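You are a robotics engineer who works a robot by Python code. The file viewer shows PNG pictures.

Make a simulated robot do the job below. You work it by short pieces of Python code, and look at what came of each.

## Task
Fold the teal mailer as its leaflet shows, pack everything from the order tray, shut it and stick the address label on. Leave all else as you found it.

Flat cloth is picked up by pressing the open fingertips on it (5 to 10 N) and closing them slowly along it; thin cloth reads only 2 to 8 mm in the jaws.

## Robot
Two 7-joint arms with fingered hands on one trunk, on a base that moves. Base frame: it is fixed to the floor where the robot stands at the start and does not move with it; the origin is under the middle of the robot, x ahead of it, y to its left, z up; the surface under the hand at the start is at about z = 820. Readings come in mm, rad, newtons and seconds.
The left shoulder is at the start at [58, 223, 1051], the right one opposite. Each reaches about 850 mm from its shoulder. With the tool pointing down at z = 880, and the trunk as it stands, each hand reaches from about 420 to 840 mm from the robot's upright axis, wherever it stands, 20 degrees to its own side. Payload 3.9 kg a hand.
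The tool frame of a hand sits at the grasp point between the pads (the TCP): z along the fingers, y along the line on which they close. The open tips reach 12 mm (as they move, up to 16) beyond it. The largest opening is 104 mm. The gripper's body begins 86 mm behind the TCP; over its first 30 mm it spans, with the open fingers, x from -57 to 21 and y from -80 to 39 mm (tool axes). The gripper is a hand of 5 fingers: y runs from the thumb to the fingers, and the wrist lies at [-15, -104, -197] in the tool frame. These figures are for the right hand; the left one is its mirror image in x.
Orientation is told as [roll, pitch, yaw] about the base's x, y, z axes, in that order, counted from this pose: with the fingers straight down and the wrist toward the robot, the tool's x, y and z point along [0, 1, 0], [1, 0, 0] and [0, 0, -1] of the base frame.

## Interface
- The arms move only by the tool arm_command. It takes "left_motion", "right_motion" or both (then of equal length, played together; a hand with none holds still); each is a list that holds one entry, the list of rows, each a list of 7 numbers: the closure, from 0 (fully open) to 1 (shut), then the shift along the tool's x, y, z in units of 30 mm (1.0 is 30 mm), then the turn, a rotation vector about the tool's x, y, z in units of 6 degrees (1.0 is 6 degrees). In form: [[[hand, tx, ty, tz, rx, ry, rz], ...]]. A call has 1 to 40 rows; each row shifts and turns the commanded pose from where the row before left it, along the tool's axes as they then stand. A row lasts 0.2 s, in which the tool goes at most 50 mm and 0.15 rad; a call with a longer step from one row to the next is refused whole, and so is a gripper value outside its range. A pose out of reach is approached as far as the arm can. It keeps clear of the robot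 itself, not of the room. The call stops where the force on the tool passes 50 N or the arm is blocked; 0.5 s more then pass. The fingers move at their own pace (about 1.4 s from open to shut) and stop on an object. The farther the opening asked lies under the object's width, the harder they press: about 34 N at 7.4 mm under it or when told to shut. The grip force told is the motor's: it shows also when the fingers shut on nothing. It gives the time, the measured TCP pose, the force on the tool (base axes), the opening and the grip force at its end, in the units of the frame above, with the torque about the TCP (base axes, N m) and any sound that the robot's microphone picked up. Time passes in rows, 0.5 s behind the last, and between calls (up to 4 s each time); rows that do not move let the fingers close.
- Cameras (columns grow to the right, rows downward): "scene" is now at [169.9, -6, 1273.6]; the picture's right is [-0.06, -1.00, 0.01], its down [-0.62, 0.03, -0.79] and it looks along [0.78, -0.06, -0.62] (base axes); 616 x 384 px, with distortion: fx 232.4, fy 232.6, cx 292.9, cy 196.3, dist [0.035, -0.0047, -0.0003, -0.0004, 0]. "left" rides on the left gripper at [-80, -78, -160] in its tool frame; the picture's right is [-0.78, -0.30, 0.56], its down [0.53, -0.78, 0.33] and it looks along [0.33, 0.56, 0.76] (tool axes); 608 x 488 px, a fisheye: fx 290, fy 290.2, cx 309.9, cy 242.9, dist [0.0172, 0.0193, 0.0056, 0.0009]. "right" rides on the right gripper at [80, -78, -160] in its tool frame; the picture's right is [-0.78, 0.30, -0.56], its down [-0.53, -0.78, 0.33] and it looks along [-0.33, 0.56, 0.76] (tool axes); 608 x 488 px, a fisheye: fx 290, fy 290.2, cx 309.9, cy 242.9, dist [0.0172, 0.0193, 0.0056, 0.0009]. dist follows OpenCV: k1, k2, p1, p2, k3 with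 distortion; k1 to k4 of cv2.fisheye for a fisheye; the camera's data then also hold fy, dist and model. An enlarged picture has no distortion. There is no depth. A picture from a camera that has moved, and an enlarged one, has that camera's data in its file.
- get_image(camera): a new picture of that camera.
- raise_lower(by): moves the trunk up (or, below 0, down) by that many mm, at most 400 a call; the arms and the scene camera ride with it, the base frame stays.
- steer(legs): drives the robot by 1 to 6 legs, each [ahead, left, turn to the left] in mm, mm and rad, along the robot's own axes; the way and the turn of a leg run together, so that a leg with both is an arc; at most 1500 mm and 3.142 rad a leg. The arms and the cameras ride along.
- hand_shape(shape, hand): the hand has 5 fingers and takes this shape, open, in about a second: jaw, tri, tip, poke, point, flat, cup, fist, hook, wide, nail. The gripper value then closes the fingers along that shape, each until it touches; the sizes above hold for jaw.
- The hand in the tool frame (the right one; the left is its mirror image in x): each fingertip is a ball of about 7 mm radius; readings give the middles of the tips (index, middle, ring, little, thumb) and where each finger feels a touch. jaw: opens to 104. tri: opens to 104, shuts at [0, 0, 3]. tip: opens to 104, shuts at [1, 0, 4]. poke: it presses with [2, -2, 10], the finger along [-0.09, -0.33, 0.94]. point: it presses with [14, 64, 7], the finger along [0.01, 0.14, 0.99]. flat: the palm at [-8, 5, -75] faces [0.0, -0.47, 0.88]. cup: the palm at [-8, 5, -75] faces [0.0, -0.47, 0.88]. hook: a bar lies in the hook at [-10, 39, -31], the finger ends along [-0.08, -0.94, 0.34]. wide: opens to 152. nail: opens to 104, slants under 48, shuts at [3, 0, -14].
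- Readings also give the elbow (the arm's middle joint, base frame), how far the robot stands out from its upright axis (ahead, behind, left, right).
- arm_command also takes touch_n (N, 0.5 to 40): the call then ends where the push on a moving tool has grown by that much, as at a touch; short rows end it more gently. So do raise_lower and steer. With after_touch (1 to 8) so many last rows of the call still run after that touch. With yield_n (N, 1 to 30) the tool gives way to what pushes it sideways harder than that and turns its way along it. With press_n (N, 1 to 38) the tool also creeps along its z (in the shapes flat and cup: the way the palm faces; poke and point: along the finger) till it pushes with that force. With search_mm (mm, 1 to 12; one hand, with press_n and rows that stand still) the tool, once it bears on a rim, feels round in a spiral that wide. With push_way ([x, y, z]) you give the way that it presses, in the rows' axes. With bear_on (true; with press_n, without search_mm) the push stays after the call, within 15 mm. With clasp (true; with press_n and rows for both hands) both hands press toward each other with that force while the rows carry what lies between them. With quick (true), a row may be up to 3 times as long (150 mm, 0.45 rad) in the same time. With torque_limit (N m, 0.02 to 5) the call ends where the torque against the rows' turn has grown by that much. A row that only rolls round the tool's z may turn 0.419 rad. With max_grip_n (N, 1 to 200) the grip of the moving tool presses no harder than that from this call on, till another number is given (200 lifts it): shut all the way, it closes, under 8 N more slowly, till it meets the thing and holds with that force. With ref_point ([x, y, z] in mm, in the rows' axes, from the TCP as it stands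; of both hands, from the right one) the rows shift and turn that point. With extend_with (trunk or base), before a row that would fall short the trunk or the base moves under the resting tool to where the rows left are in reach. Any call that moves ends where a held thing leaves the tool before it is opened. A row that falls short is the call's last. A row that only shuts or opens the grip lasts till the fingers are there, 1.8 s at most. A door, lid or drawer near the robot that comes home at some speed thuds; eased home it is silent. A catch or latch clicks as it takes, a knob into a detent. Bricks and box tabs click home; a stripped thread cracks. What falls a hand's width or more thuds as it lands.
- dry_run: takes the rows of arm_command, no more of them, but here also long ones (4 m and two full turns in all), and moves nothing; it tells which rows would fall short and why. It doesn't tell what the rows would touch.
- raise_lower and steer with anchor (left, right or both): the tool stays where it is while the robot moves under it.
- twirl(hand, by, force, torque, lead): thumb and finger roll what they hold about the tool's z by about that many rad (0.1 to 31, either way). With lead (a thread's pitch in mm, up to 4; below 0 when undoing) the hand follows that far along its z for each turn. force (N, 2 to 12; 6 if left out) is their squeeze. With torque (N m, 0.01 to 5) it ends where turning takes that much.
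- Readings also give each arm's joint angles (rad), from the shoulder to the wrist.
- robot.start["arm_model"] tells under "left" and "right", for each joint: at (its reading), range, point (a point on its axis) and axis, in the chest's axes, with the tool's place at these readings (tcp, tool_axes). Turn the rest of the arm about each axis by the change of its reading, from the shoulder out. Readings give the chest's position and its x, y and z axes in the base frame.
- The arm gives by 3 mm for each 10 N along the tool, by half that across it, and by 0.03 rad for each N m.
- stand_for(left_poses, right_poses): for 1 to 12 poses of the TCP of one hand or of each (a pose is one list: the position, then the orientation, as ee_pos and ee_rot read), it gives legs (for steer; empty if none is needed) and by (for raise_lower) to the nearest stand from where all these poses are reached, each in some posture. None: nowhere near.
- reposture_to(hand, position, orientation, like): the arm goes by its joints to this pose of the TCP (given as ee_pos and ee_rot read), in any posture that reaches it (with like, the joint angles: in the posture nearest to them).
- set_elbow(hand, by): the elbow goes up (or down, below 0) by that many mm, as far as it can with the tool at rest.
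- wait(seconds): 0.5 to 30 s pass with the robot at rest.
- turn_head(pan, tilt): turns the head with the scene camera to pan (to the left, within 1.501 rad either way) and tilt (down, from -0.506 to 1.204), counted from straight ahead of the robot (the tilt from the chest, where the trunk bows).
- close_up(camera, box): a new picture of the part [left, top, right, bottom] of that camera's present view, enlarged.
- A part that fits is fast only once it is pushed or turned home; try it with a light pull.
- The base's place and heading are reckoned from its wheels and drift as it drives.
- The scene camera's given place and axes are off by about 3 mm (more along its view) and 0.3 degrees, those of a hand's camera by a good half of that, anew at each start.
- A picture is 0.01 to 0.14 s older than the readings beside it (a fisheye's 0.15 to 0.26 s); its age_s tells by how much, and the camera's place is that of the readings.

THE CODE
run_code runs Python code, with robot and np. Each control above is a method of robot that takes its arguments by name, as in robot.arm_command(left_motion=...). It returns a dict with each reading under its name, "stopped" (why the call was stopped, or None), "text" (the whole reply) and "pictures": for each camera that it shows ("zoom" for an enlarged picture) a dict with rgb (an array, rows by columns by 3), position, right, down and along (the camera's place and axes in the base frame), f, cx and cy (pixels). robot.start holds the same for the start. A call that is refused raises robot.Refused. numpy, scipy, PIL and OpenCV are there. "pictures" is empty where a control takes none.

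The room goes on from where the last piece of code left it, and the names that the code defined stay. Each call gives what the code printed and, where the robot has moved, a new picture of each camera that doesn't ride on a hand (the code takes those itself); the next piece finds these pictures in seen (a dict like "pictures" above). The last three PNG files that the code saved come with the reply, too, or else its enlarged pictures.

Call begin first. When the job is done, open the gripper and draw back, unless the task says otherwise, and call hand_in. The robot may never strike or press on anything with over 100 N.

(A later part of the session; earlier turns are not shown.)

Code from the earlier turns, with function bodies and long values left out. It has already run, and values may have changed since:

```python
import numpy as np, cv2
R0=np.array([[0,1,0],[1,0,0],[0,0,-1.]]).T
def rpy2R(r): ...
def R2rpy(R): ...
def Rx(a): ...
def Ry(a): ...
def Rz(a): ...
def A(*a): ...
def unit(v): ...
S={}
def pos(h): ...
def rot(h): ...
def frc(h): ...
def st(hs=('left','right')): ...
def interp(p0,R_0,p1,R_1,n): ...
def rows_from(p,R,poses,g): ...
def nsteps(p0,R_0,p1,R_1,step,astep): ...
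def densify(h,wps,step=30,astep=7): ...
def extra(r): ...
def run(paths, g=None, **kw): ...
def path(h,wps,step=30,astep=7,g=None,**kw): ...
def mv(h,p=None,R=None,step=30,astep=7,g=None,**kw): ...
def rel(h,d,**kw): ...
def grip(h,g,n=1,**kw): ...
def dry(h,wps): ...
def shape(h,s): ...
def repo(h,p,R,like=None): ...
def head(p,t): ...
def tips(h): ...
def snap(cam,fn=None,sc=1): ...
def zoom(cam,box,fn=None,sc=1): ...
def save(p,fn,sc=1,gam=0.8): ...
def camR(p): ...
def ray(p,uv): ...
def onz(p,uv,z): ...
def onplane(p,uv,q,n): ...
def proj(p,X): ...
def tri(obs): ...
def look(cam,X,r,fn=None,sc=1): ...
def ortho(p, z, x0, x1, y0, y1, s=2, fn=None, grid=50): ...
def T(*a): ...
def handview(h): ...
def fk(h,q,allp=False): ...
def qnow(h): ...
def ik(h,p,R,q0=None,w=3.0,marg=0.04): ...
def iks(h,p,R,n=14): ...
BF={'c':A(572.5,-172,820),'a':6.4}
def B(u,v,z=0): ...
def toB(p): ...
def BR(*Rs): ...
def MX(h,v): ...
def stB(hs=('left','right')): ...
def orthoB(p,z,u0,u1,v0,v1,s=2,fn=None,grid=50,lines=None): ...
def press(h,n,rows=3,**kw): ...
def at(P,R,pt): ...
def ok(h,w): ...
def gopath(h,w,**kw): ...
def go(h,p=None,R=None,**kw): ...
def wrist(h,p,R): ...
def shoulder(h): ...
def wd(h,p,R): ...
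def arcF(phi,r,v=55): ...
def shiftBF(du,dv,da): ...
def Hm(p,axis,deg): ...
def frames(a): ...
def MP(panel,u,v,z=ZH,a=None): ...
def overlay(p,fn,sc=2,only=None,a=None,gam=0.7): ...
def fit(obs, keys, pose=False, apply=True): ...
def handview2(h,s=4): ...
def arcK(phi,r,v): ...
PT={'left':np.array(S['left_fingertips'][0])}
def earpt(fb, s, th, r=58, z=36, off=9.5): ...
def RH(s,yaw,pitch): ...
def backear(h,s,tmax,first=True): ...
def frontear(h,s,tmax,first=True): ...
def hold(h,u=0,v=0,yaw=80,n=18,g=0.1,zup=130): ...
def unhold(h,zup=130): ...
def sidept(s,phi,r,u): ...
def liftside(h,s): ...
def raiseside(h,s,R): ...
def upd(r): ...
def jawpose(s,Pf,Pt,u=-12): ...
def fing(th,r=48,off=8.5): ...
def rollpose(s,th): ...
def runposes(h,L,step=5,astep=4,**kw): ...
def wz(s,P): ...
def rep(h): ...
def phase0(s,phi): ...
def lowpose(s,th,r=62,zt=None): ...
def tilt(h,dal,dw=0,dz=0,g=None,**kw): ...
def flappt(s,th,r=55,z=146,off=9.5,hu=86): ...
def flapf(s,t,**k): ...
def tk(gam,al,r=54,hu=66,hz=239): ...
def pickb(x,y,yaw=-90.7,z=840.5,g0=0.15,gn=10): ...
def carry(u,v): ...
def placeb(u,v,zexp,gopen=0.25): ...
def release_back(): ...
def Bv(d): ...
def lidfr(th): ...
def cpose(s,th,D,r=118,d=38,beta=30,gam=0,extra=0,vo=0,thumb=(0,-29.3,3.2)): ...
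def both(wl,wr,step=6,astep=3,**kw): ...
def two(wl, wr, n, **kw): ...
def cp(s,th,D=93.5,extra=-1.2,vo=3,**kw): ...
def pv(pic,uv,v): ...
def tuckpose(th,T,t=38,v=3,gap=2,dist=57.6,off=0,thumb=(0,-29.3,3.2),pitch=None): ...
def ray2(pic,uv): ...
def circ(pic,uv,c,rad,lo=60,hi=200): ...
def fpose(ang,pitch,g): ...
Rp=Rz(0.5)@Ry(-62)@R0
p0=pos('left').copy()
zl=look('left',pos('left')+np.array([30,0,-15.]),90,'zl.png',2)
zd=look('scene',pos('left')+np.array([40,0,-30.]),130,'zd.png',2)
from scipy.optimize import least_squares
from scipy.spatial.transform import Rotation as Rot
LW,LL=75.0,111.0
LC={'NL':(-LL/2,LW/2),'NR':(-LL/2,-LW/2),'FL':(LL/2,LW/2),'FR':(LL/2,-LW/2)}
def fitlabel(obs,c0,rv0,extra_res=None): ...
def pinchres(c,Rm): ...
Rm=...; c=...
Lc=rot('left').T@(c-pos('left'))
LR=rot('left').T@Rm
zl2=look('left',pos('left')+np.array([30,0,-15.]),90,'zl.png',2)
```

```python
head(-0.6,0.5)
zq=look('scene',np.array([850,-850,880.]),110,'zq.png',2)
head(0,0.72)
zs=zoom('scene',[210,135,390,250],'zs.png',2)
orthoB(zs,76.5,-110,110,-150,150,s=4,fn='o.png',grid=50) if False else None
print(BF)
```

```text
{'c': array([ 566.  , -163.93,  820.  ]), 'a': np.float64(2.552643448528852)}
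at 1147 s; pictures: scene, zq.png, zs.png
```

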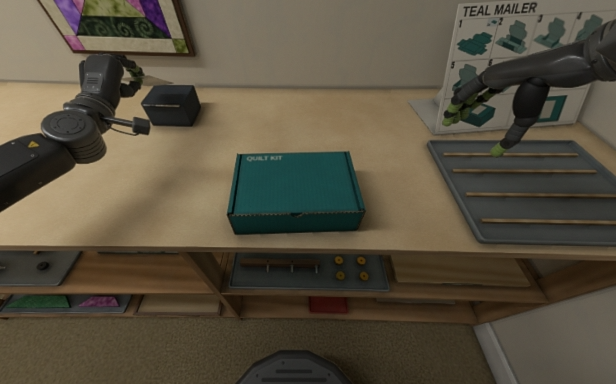

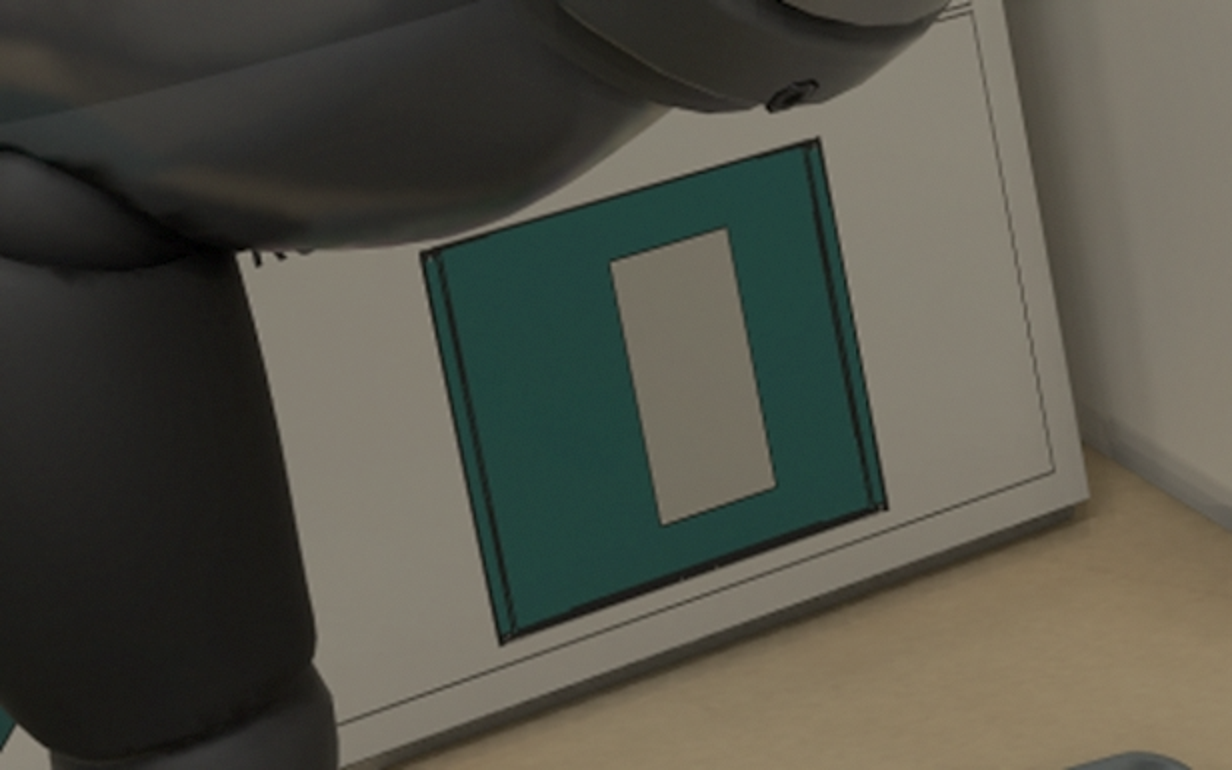

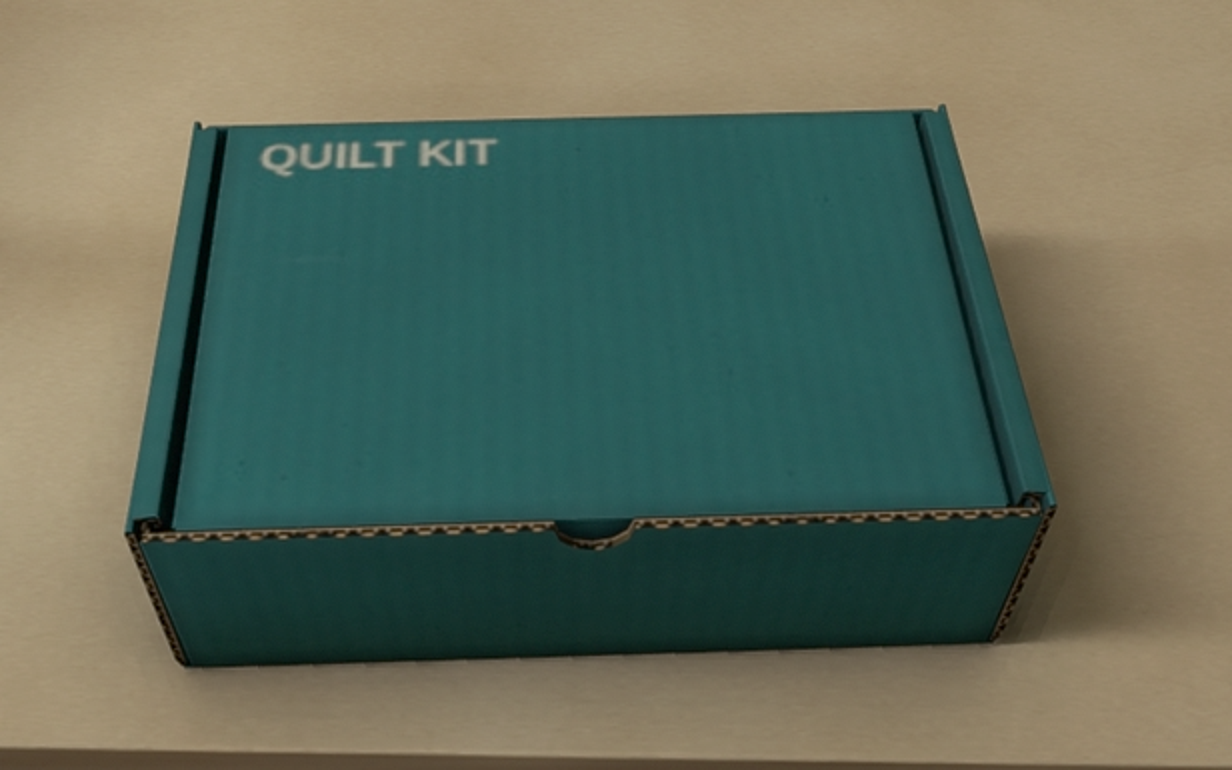

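```python
import cv2
Hm=cv2.getPerspectiveTransform(np.float32([(420,252),(820,137),(888,510),(500,646)]),np.float32([(84,129),(84,-129),(-85,-129),(-85,129)]))
q=cv2.perspectiveTransform(np.float32([[(610,262),(727,227),(776,486),(662,526)]]),Hm)[0]; print(q.round(1),q.mean(0).round(1))
cs=np.array([toB(onz(zs,np.array(uv)/2,896)) for uv in [(194,122),(945,104),(1056,505),(124,533)]]); print(cs.round(1),cs.mean(0).round(1))
print(np.array([toB(onz(zs,np.array(uv)/2,820)) for uv in [(183,666),(997,641)]]).round(1))
def labelpose(ufar,v,zfar,tilt,yaw=0):
    Rl=Rz(BF['a']+yaw)@Ry(tilt)
    far=B(ufar,v,zfar); c=far-Rl@np.array([LL/2,0,0.])
    R=Rl@LR.T
    return c-R@Lc,R
w=[([760,170,1000],Rz(0)@Ry(-68)@R0),([640,0,1000],labelpose(55,-17,110,22)[1]),labelpose(55,-17,125,22),labelpose(55,-17,100,21)]
print(dry('left',w+[labelpose(55,-17,76,21)]))
```

```text
[[ 57.5  18. ]
 [ 57.6 -58.6]
 [-58.1 -58.9]
 [-58.6  17.5]] [ -0.4 -20.5]
[[  84.9  129.    76. ]
 [  85.1 -127.7   76. ]
 [ -83.2 -127.1   76. ]
 [ -83.4  128.9   76. ]] [ 0.8  0.8 76. ]
[[ -81.8  127.7    0. ]
 [ -81.9 -127.4    0. ]]
every row is in reach
left fingertips at the last pose, as now bent (base frame): [[527.0, -194.0, 939.0], [526.0, -176.0, 939.0], [457.0, -164.0, 948.0], [450.0, -153.0, 950.0], [522.0, -185.0, 929.0]]
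at 1147 s; pictures: scene
```

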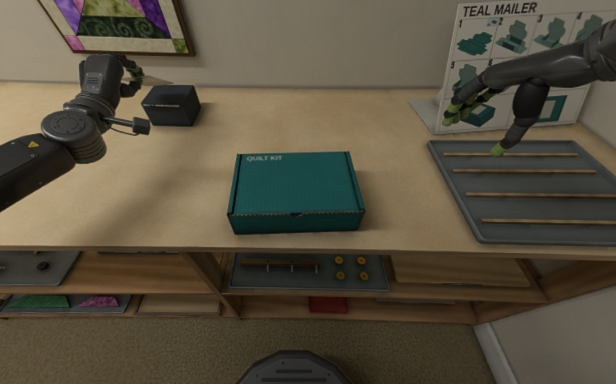

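```python
gopath('left',w,step=14,astep=3)
st(['left']); print(S['left_fingertips'],S.get('left_touch'),S['left_elbow'])
zs=zoom('scene',[210,135,390,250],'zs.png',2)
zl=look('left',pos('left')+np.array([45,0,-15.]),110,'zl.png',2)
for pic in (zl,zs):
  for k in ('NR','FR','FL','NL'):
    X=pos('left')+rot('left')@(Lc+LR@np.array([*LC[k],0.])); print(k,toB(X).round(1),(np.array(proj(pic,X)).ravel()[:2]*2).round())
```

```text
left p [ 519.9 -184.9  959.5] rpy [ 23.4 -74.5 -20.2] F [-0.3  0.2 -0.2] w 2.0 g 9.7 stop None
[[-8.2, 8.4, 2.6], [10.1, 5.8, 2.7], [24.7, -4.2, -65.2], [37.2, -4.8, -70.9], [0.3, -4.5, 2.1]] [[-8.0, 2.9, 2.6], [9.1, 0.7, 1.6], None, None, [0.3, 1.4, 2.0]] [365.6, 112.5, 821.5]
NR [-52.2 -53.6 144.3] [524. 337.]
FR [ 51.5 -53.9 104.6] [751. 492.]
FL [ 51.6  21.1 104.2] [532. 642.]
NL [-52.1  21.4 144. ] [246. 560.]
NR [-52.2 -53.6 144.3] [798. 259.]
FR [ 51.5 -53.9 104.6] [743. 111.]
FL [ 51.6  21.1 104.2] [506. 118.]
NL [-52.1  21.4 144. ] [503. 268.]
at 1156 s; pictures: scene, zs.png, zl.png
```

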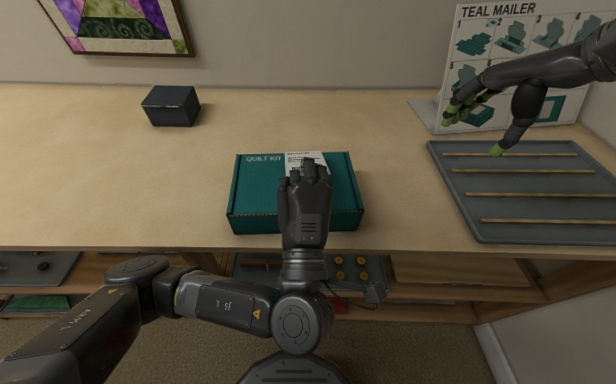

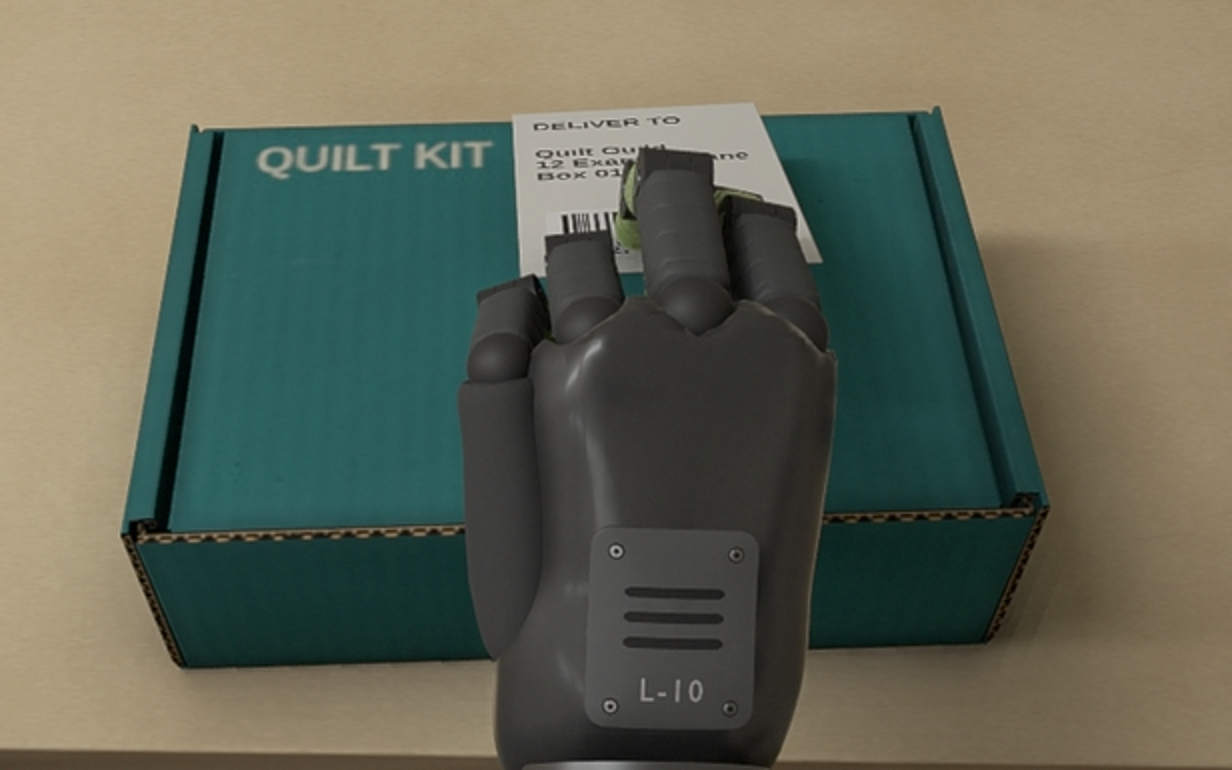

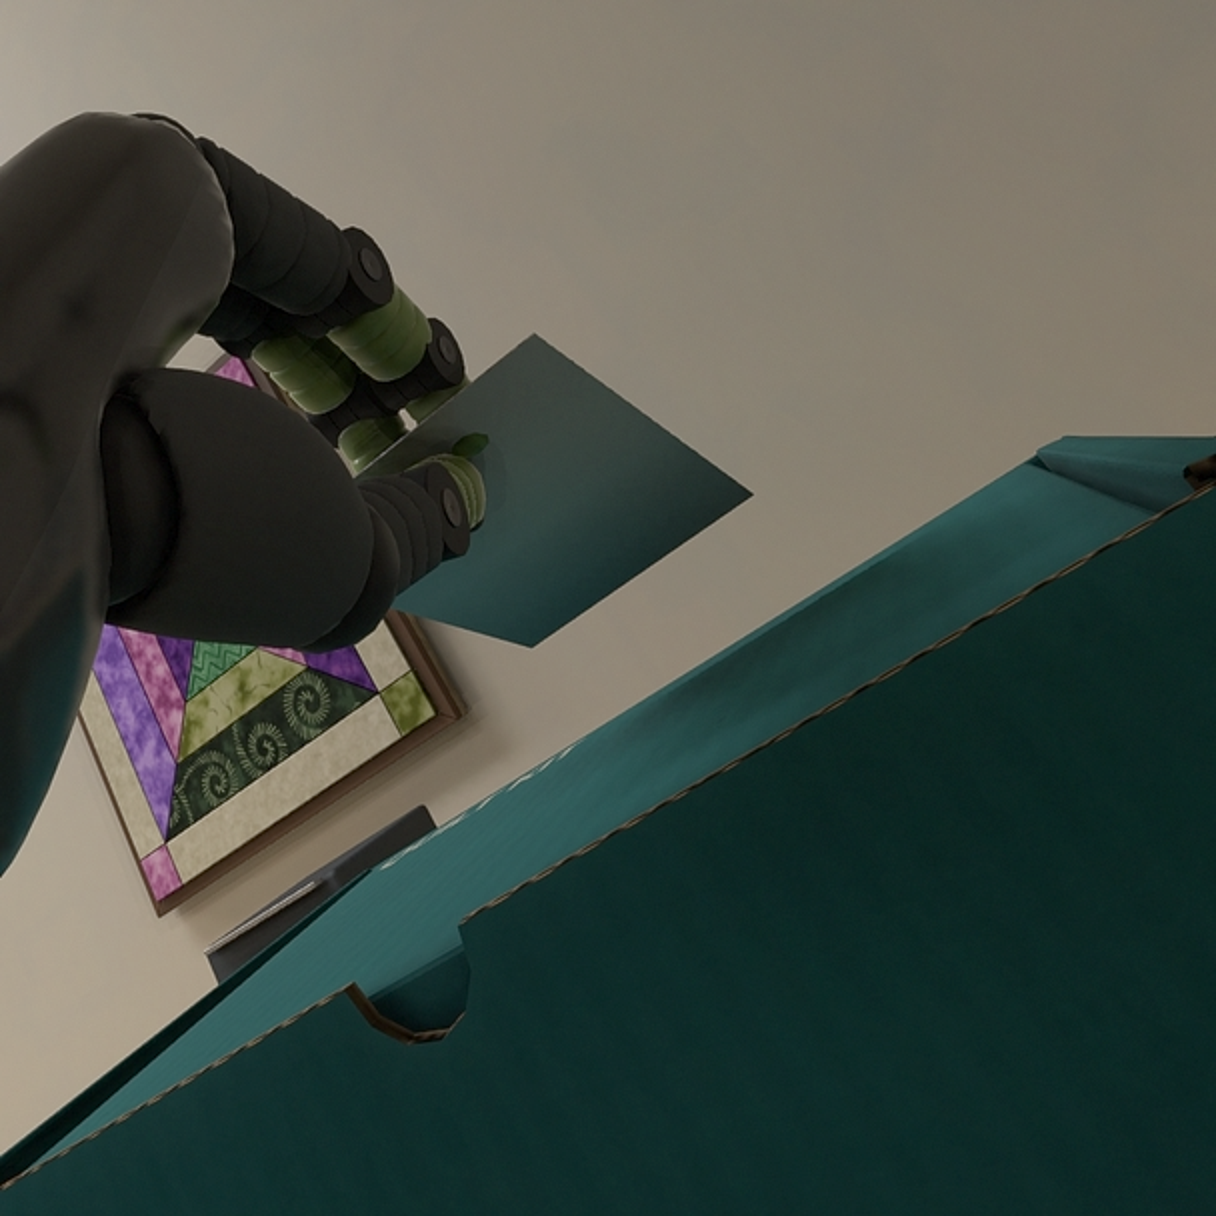

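```python
r=upd(robot.raise_lower(by=80,anchor='left')); extra(r)
st(); print(S['left_elbow'],S['chest position'] if 'chest position' in S else '', S.get('left_touch'))
shape('right','point')
RR=RH(-1,90,-18)
w=[at(B(48,-150,170),RR,PT['right']),at(B(48,-17,140),RR,PT['right'])]
print(PT['right'], dry('right',w+[at(B(48,-17,84),RR,PT['right'])]).split('\n')[0])
gopath('right',w[:1],step=25,astep=6)
st()
zs=zoom('scene',[200,130,420,270],'zs.png',2)
pr=snap('right','r.png',2)
```

```text
left p [ 519.4 -185.   959.1] rpy [ 23.2 -74.1 -19.9] F [-1.   0.5  0.2] w 2.2 g 10.2 stop None
right p [ 560.8 -451.9 1089.1] rpy [-0.1 -0.3 25.2] F [ 0.2 -0.4  0.2] w 73.4 g 0.1 stop None
[323.4, 130.4, 900.2] [68.0, -165.9, 1135.2] [[-8.0, 3.0, 3.3], [8.9, 1.6, 2.2], None, None, [0.3, 0.6, 1.9]]
[13.8 64.3  0. ] every row is in reach
left p [ 521.6 -183.6  959.2] rpy [ 23.1 -74.1 -19.9] F [ 0.6  0.  -0.3] w 2.4 g 10.1 stop None
right p [ 637.2 -370.   970.4] rpy [  0.  -17.8  92.4] F [0.6 0.8 0.2] w 0.1 g 0.1 stop None
at 1163 s; pictures: scene, zs.png, r.png
```

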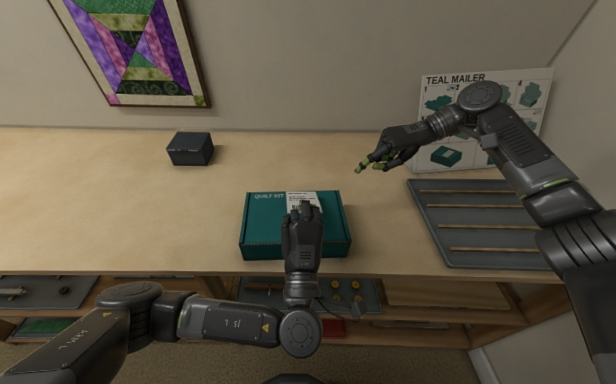

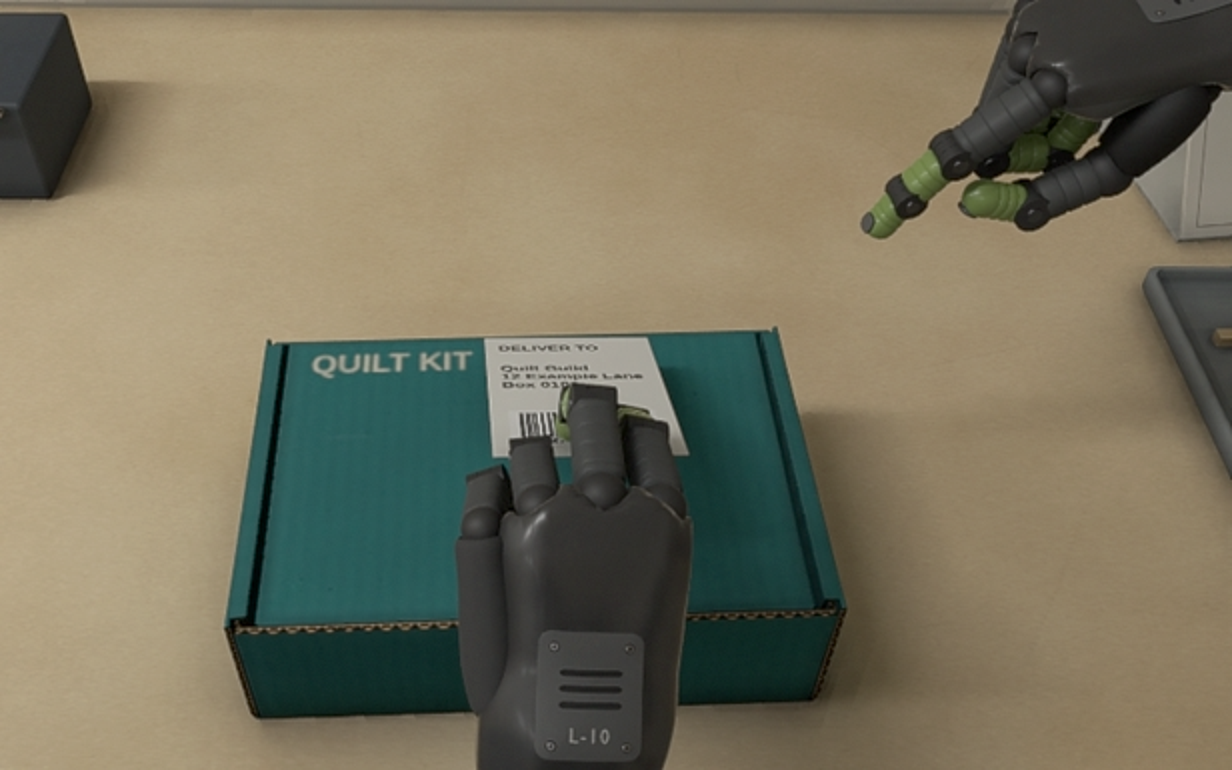

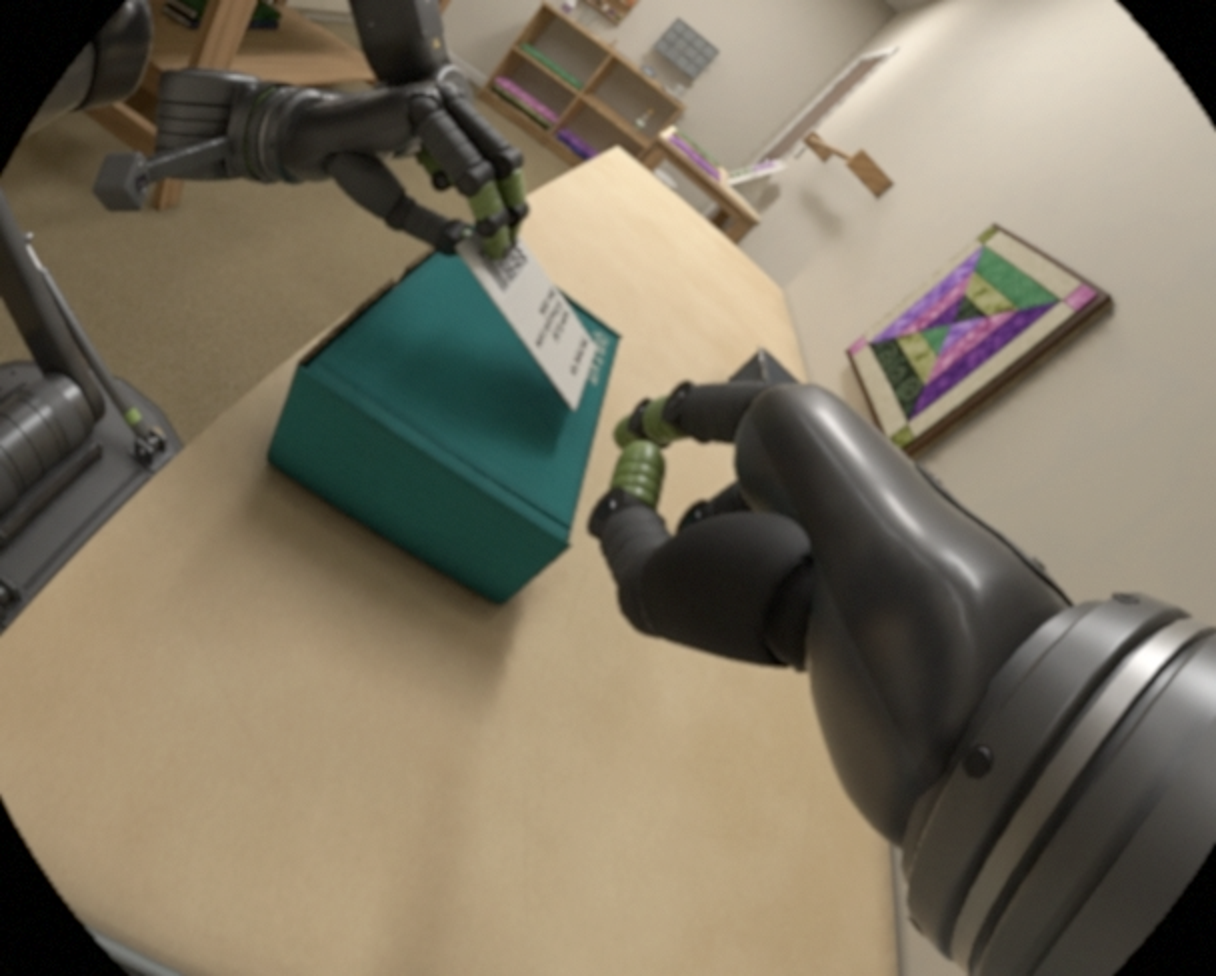

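```python
print(S['right_fingertips'], np.array([toB(t) for t in tips('right')]).round(1))
r=go('left',*labelpose(55,-17.3,84,22),step=3,touch_n=4)
stB(['left']); print(S.get('left_touch'))
zs=look('scene',B(0,-10,85),170,'zs.png',2)
zr=look('right',B(0,-20,90),130,'zr.png',2)
zl=look('left',pos('left')+np.array([45,0,-15.]),110,'zl.png',2)
```

```text
[[14.0, 62.6, 0.4], [-10.0, -7.4, -56.1], [-25.7, -9.5, -63.2], [-37.8, -9.8, -65.8], [18.5, 30.2, -25.9]] [[  48.1 -149.3  169.2]
 [  71.9 -233.3  201.5]
 [  87.6 -237.5  207.7]
 [  99.7 -238.6  210. ]
 [  43.5 -188.2  184.3]]
left tcpB [-42.7 -21.8 121.4] FB [-0.5 -0.2  0.1] w 2.4 g 9.8 q [ 0.82  0.26 -1.62  1.94 -1.22 -1.65  1.37] stop None
[[-8.6, 2.2, 3.6], [9.1, 1.5, 1.6], None, None, [1.2, 0.9, 1.9]]
at 1165 s; pictures: scene, zs.png, zr.png, zl.png
```

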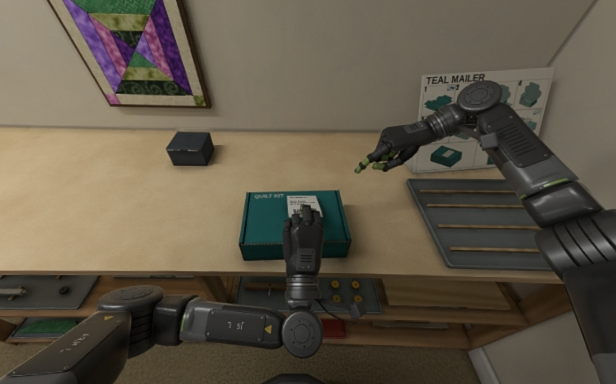

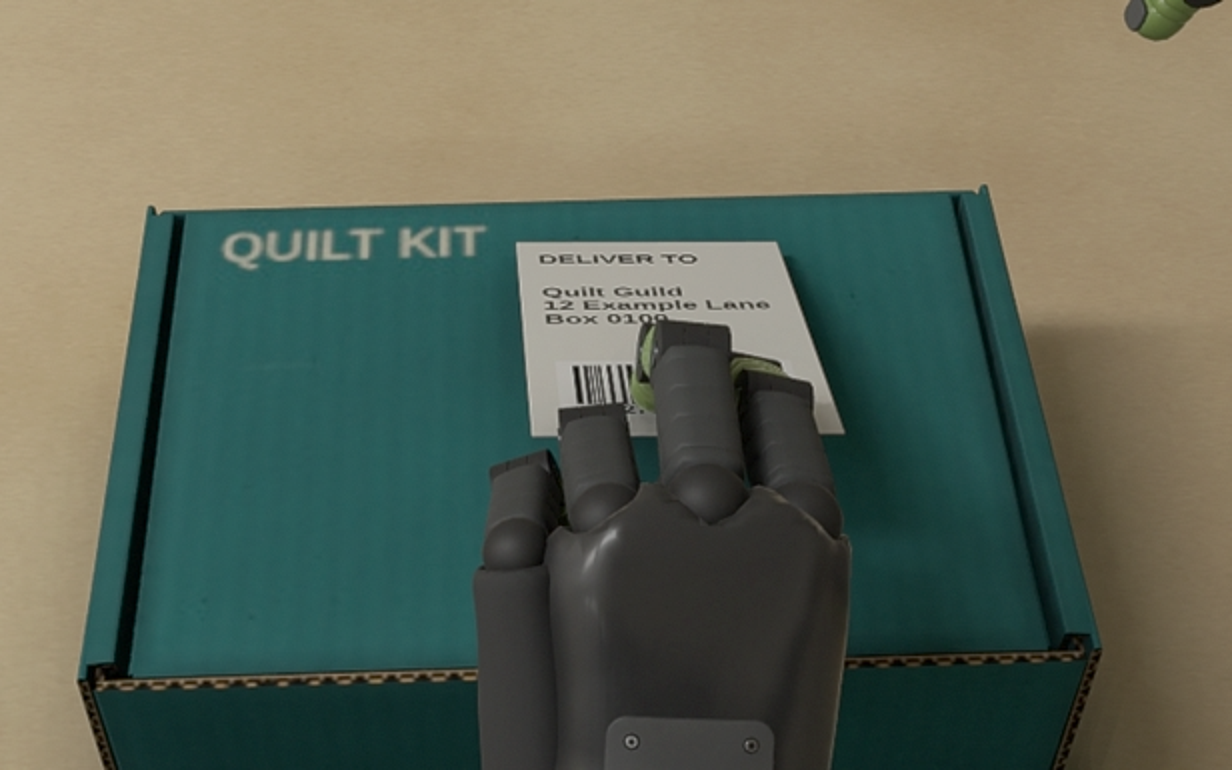

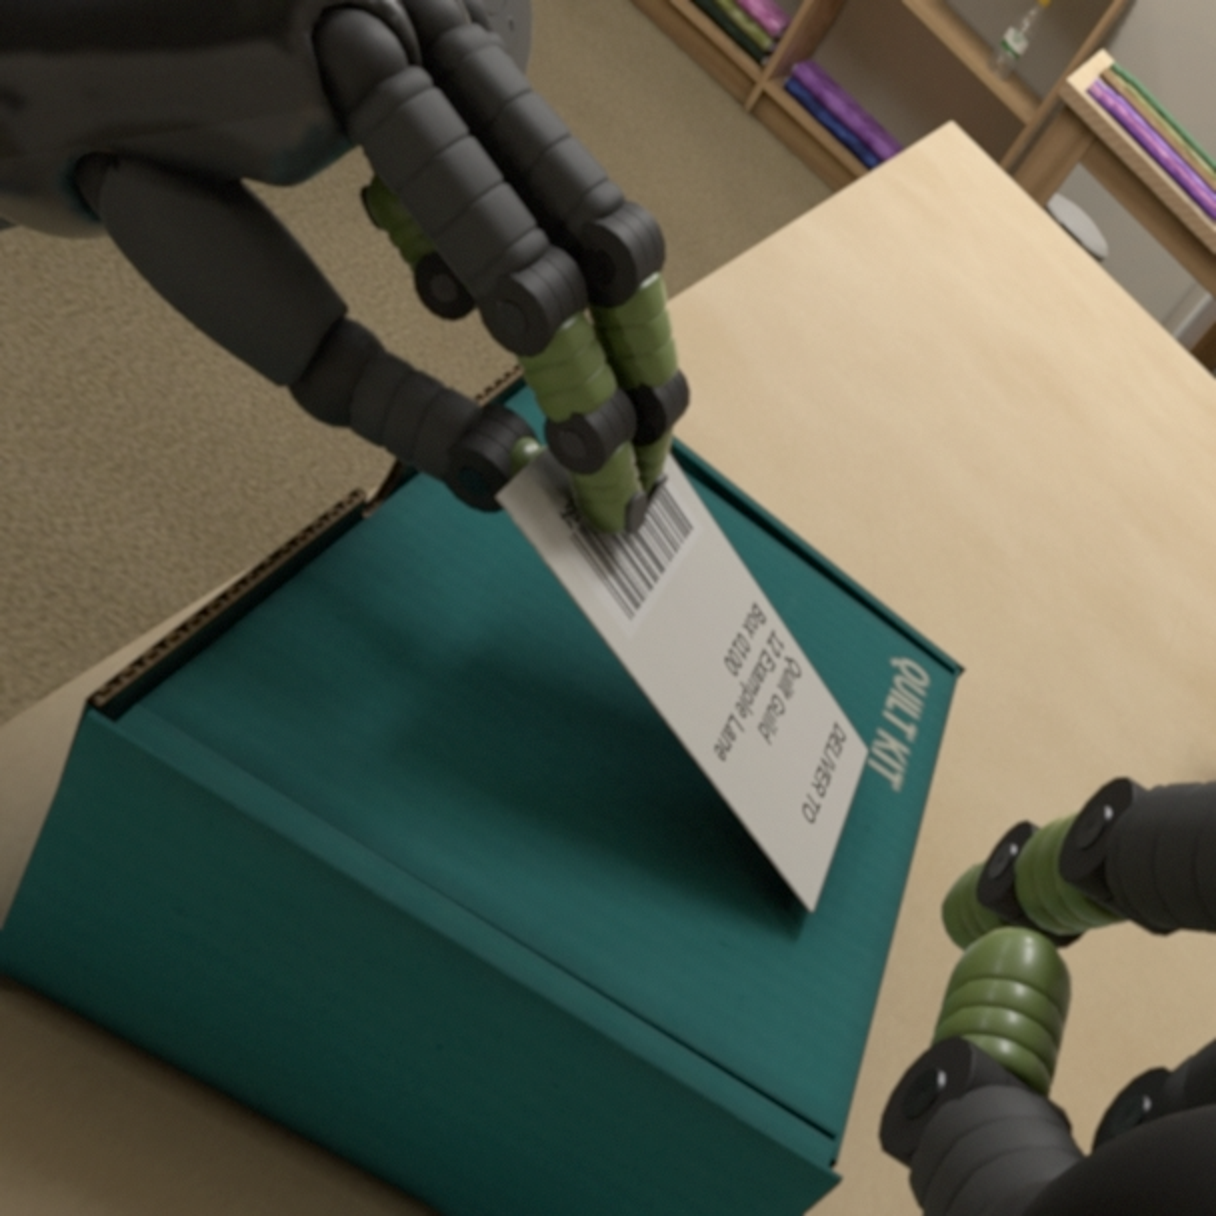

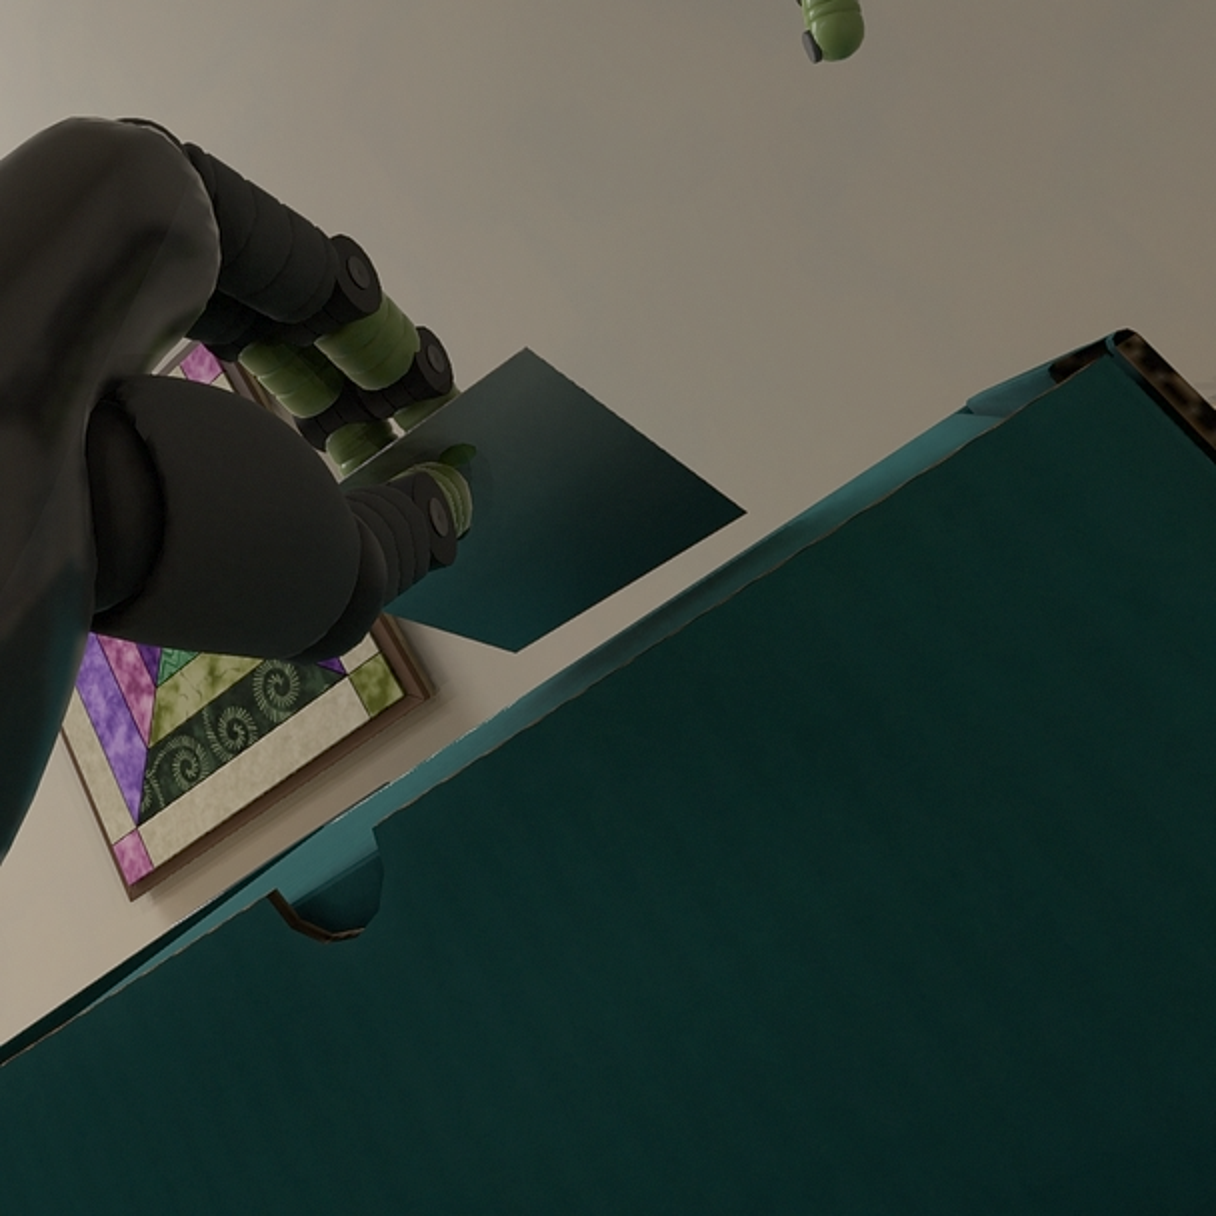

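```python
def T2(*a):
    o=[(a[i],np.array(a[i+1])/2) for i in range(0,len(a),2)]; X,e=tri(o); return toB(X).round(1),e
for k,a,b in [('FL',(516,242),(868,750)),('FR',(777,242),(812,910)),('NR',(845,433),(497,495)),('bBL',(148,207),(963,669)),('bBR',(987,185),(841,1177)),('bFR',(1101,648),(88,707))]:
    print(k,T2(zs,a,zr,b))
for k,a,b in [('FL',(515,652),(868,750)),('FR',(747,512),(812,910)),('NR',(526,347),(497,495)),('bFR',(1128,330),(88,707))]:
    print('lr',k,T2(zl,a,zr,b))
for k in ('NR','FR','FL','NL'):
    X=pos('left')+rot('left')@(Lc+LR@np.array([*LC[k],0.])); print(k,toB(X).round(1))
```

```text
FL (array([52.4, 17.1, 89. ]), [0.4, 0.4])
FR (array([ 52.5, -58.9,  86.1]), [0.3, 0.3])
NR (array([-53.2, -61.6, 127.4]), [0.2, 0.2])
bBL (array([ 81.4, 127.8,  77.9]), [1.0, 1.0])
bBR (array([  80.1, -126.2,   80.2]), [0.4, 0.4])
bFR (array([ -85.3, -125.7,   80. ]), [0.1, 0.1])
lr FL (array([53.1, 21.8, 85.7]), [0.3, 0.3])
lr FR (array([ 53.6, -54. ,  82.2]), [0.1, 0.1])
lr NR (array([-53.8, -57. , 124. ]), [0.7, 0.7])
lr bFR (array([ -87.1, -120.3,   74.5]), [0.3, 0.3])
NR [-47.8 -56.5 126.2]
FR [ 55.2 -56.5  84.9]
FL [55.2 18.5 84.7]
NL [-47.8  18.5 126. ]
at 1165 s; pictures: none, as the robot has not moved
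```

```python
def rotabout(P,R,c,Q,d=(0,0,0)): return c+Q@(P-c)+np.array(d,float), Q@R
Pc,Rc=pos('left').copy(),rot('left').copy()
farm=Pc+Rc@(Lc+LR@np.array([LL/2,0,0.])); axl=Rc@LR[:,0]
Q=Rz(-1.6)@Rot.from_rotvec(np.radians(-2.2)*axl).as_matrix()
P1,R1=rotabout(Pc,Rc,farm,Q,Bv([1.7,1.2,-3]))
go('left',P1,R1,step=2,astep=1)
stB(['left']); print(toB(P1).round(1))
P2=P1+np.array([0,0,-6.5])
r=go('left',P2,R1,step=1.5,touch_n=3)
stB(['left']); print(toB(P2).round(1),S.get('left_touch'))
zs=look('scene',B(0,-10,85),170,'zs.png',2)
zr=look('right',B(0,-20,90),130,'zr.png',2)
zl=look('left',pos('left')+np.array([45,0,-15.]),110,'zl.png',2)
```

```text
left tcpB [-41.5 -18.6 117.6] FB [ 0.3 -0.  -0.2] w 2.4 g 9.9 q [ 0.81  0.28 -1.62  1.94 -1.23 -1.63  1.43] stop None
[-41.  -17.9 118.5]
left tcpB [-39.8 -16.3 111.5] FB [-0.1 -0.2  0.4] w 2.4 g 10.1 q [ 0.81  0.28 -1.62  1.93 -1.24 -1.63  1.44] stop None
[-41.  -17.9 112. ] [[-8.3, 2.6, 2.5], [9.2, 0.4, 1.8], None, None, [0.8, 1.0, 2.2]]
at 1167 s; pictures: scene, zs.png, zr.png, zl.png
```

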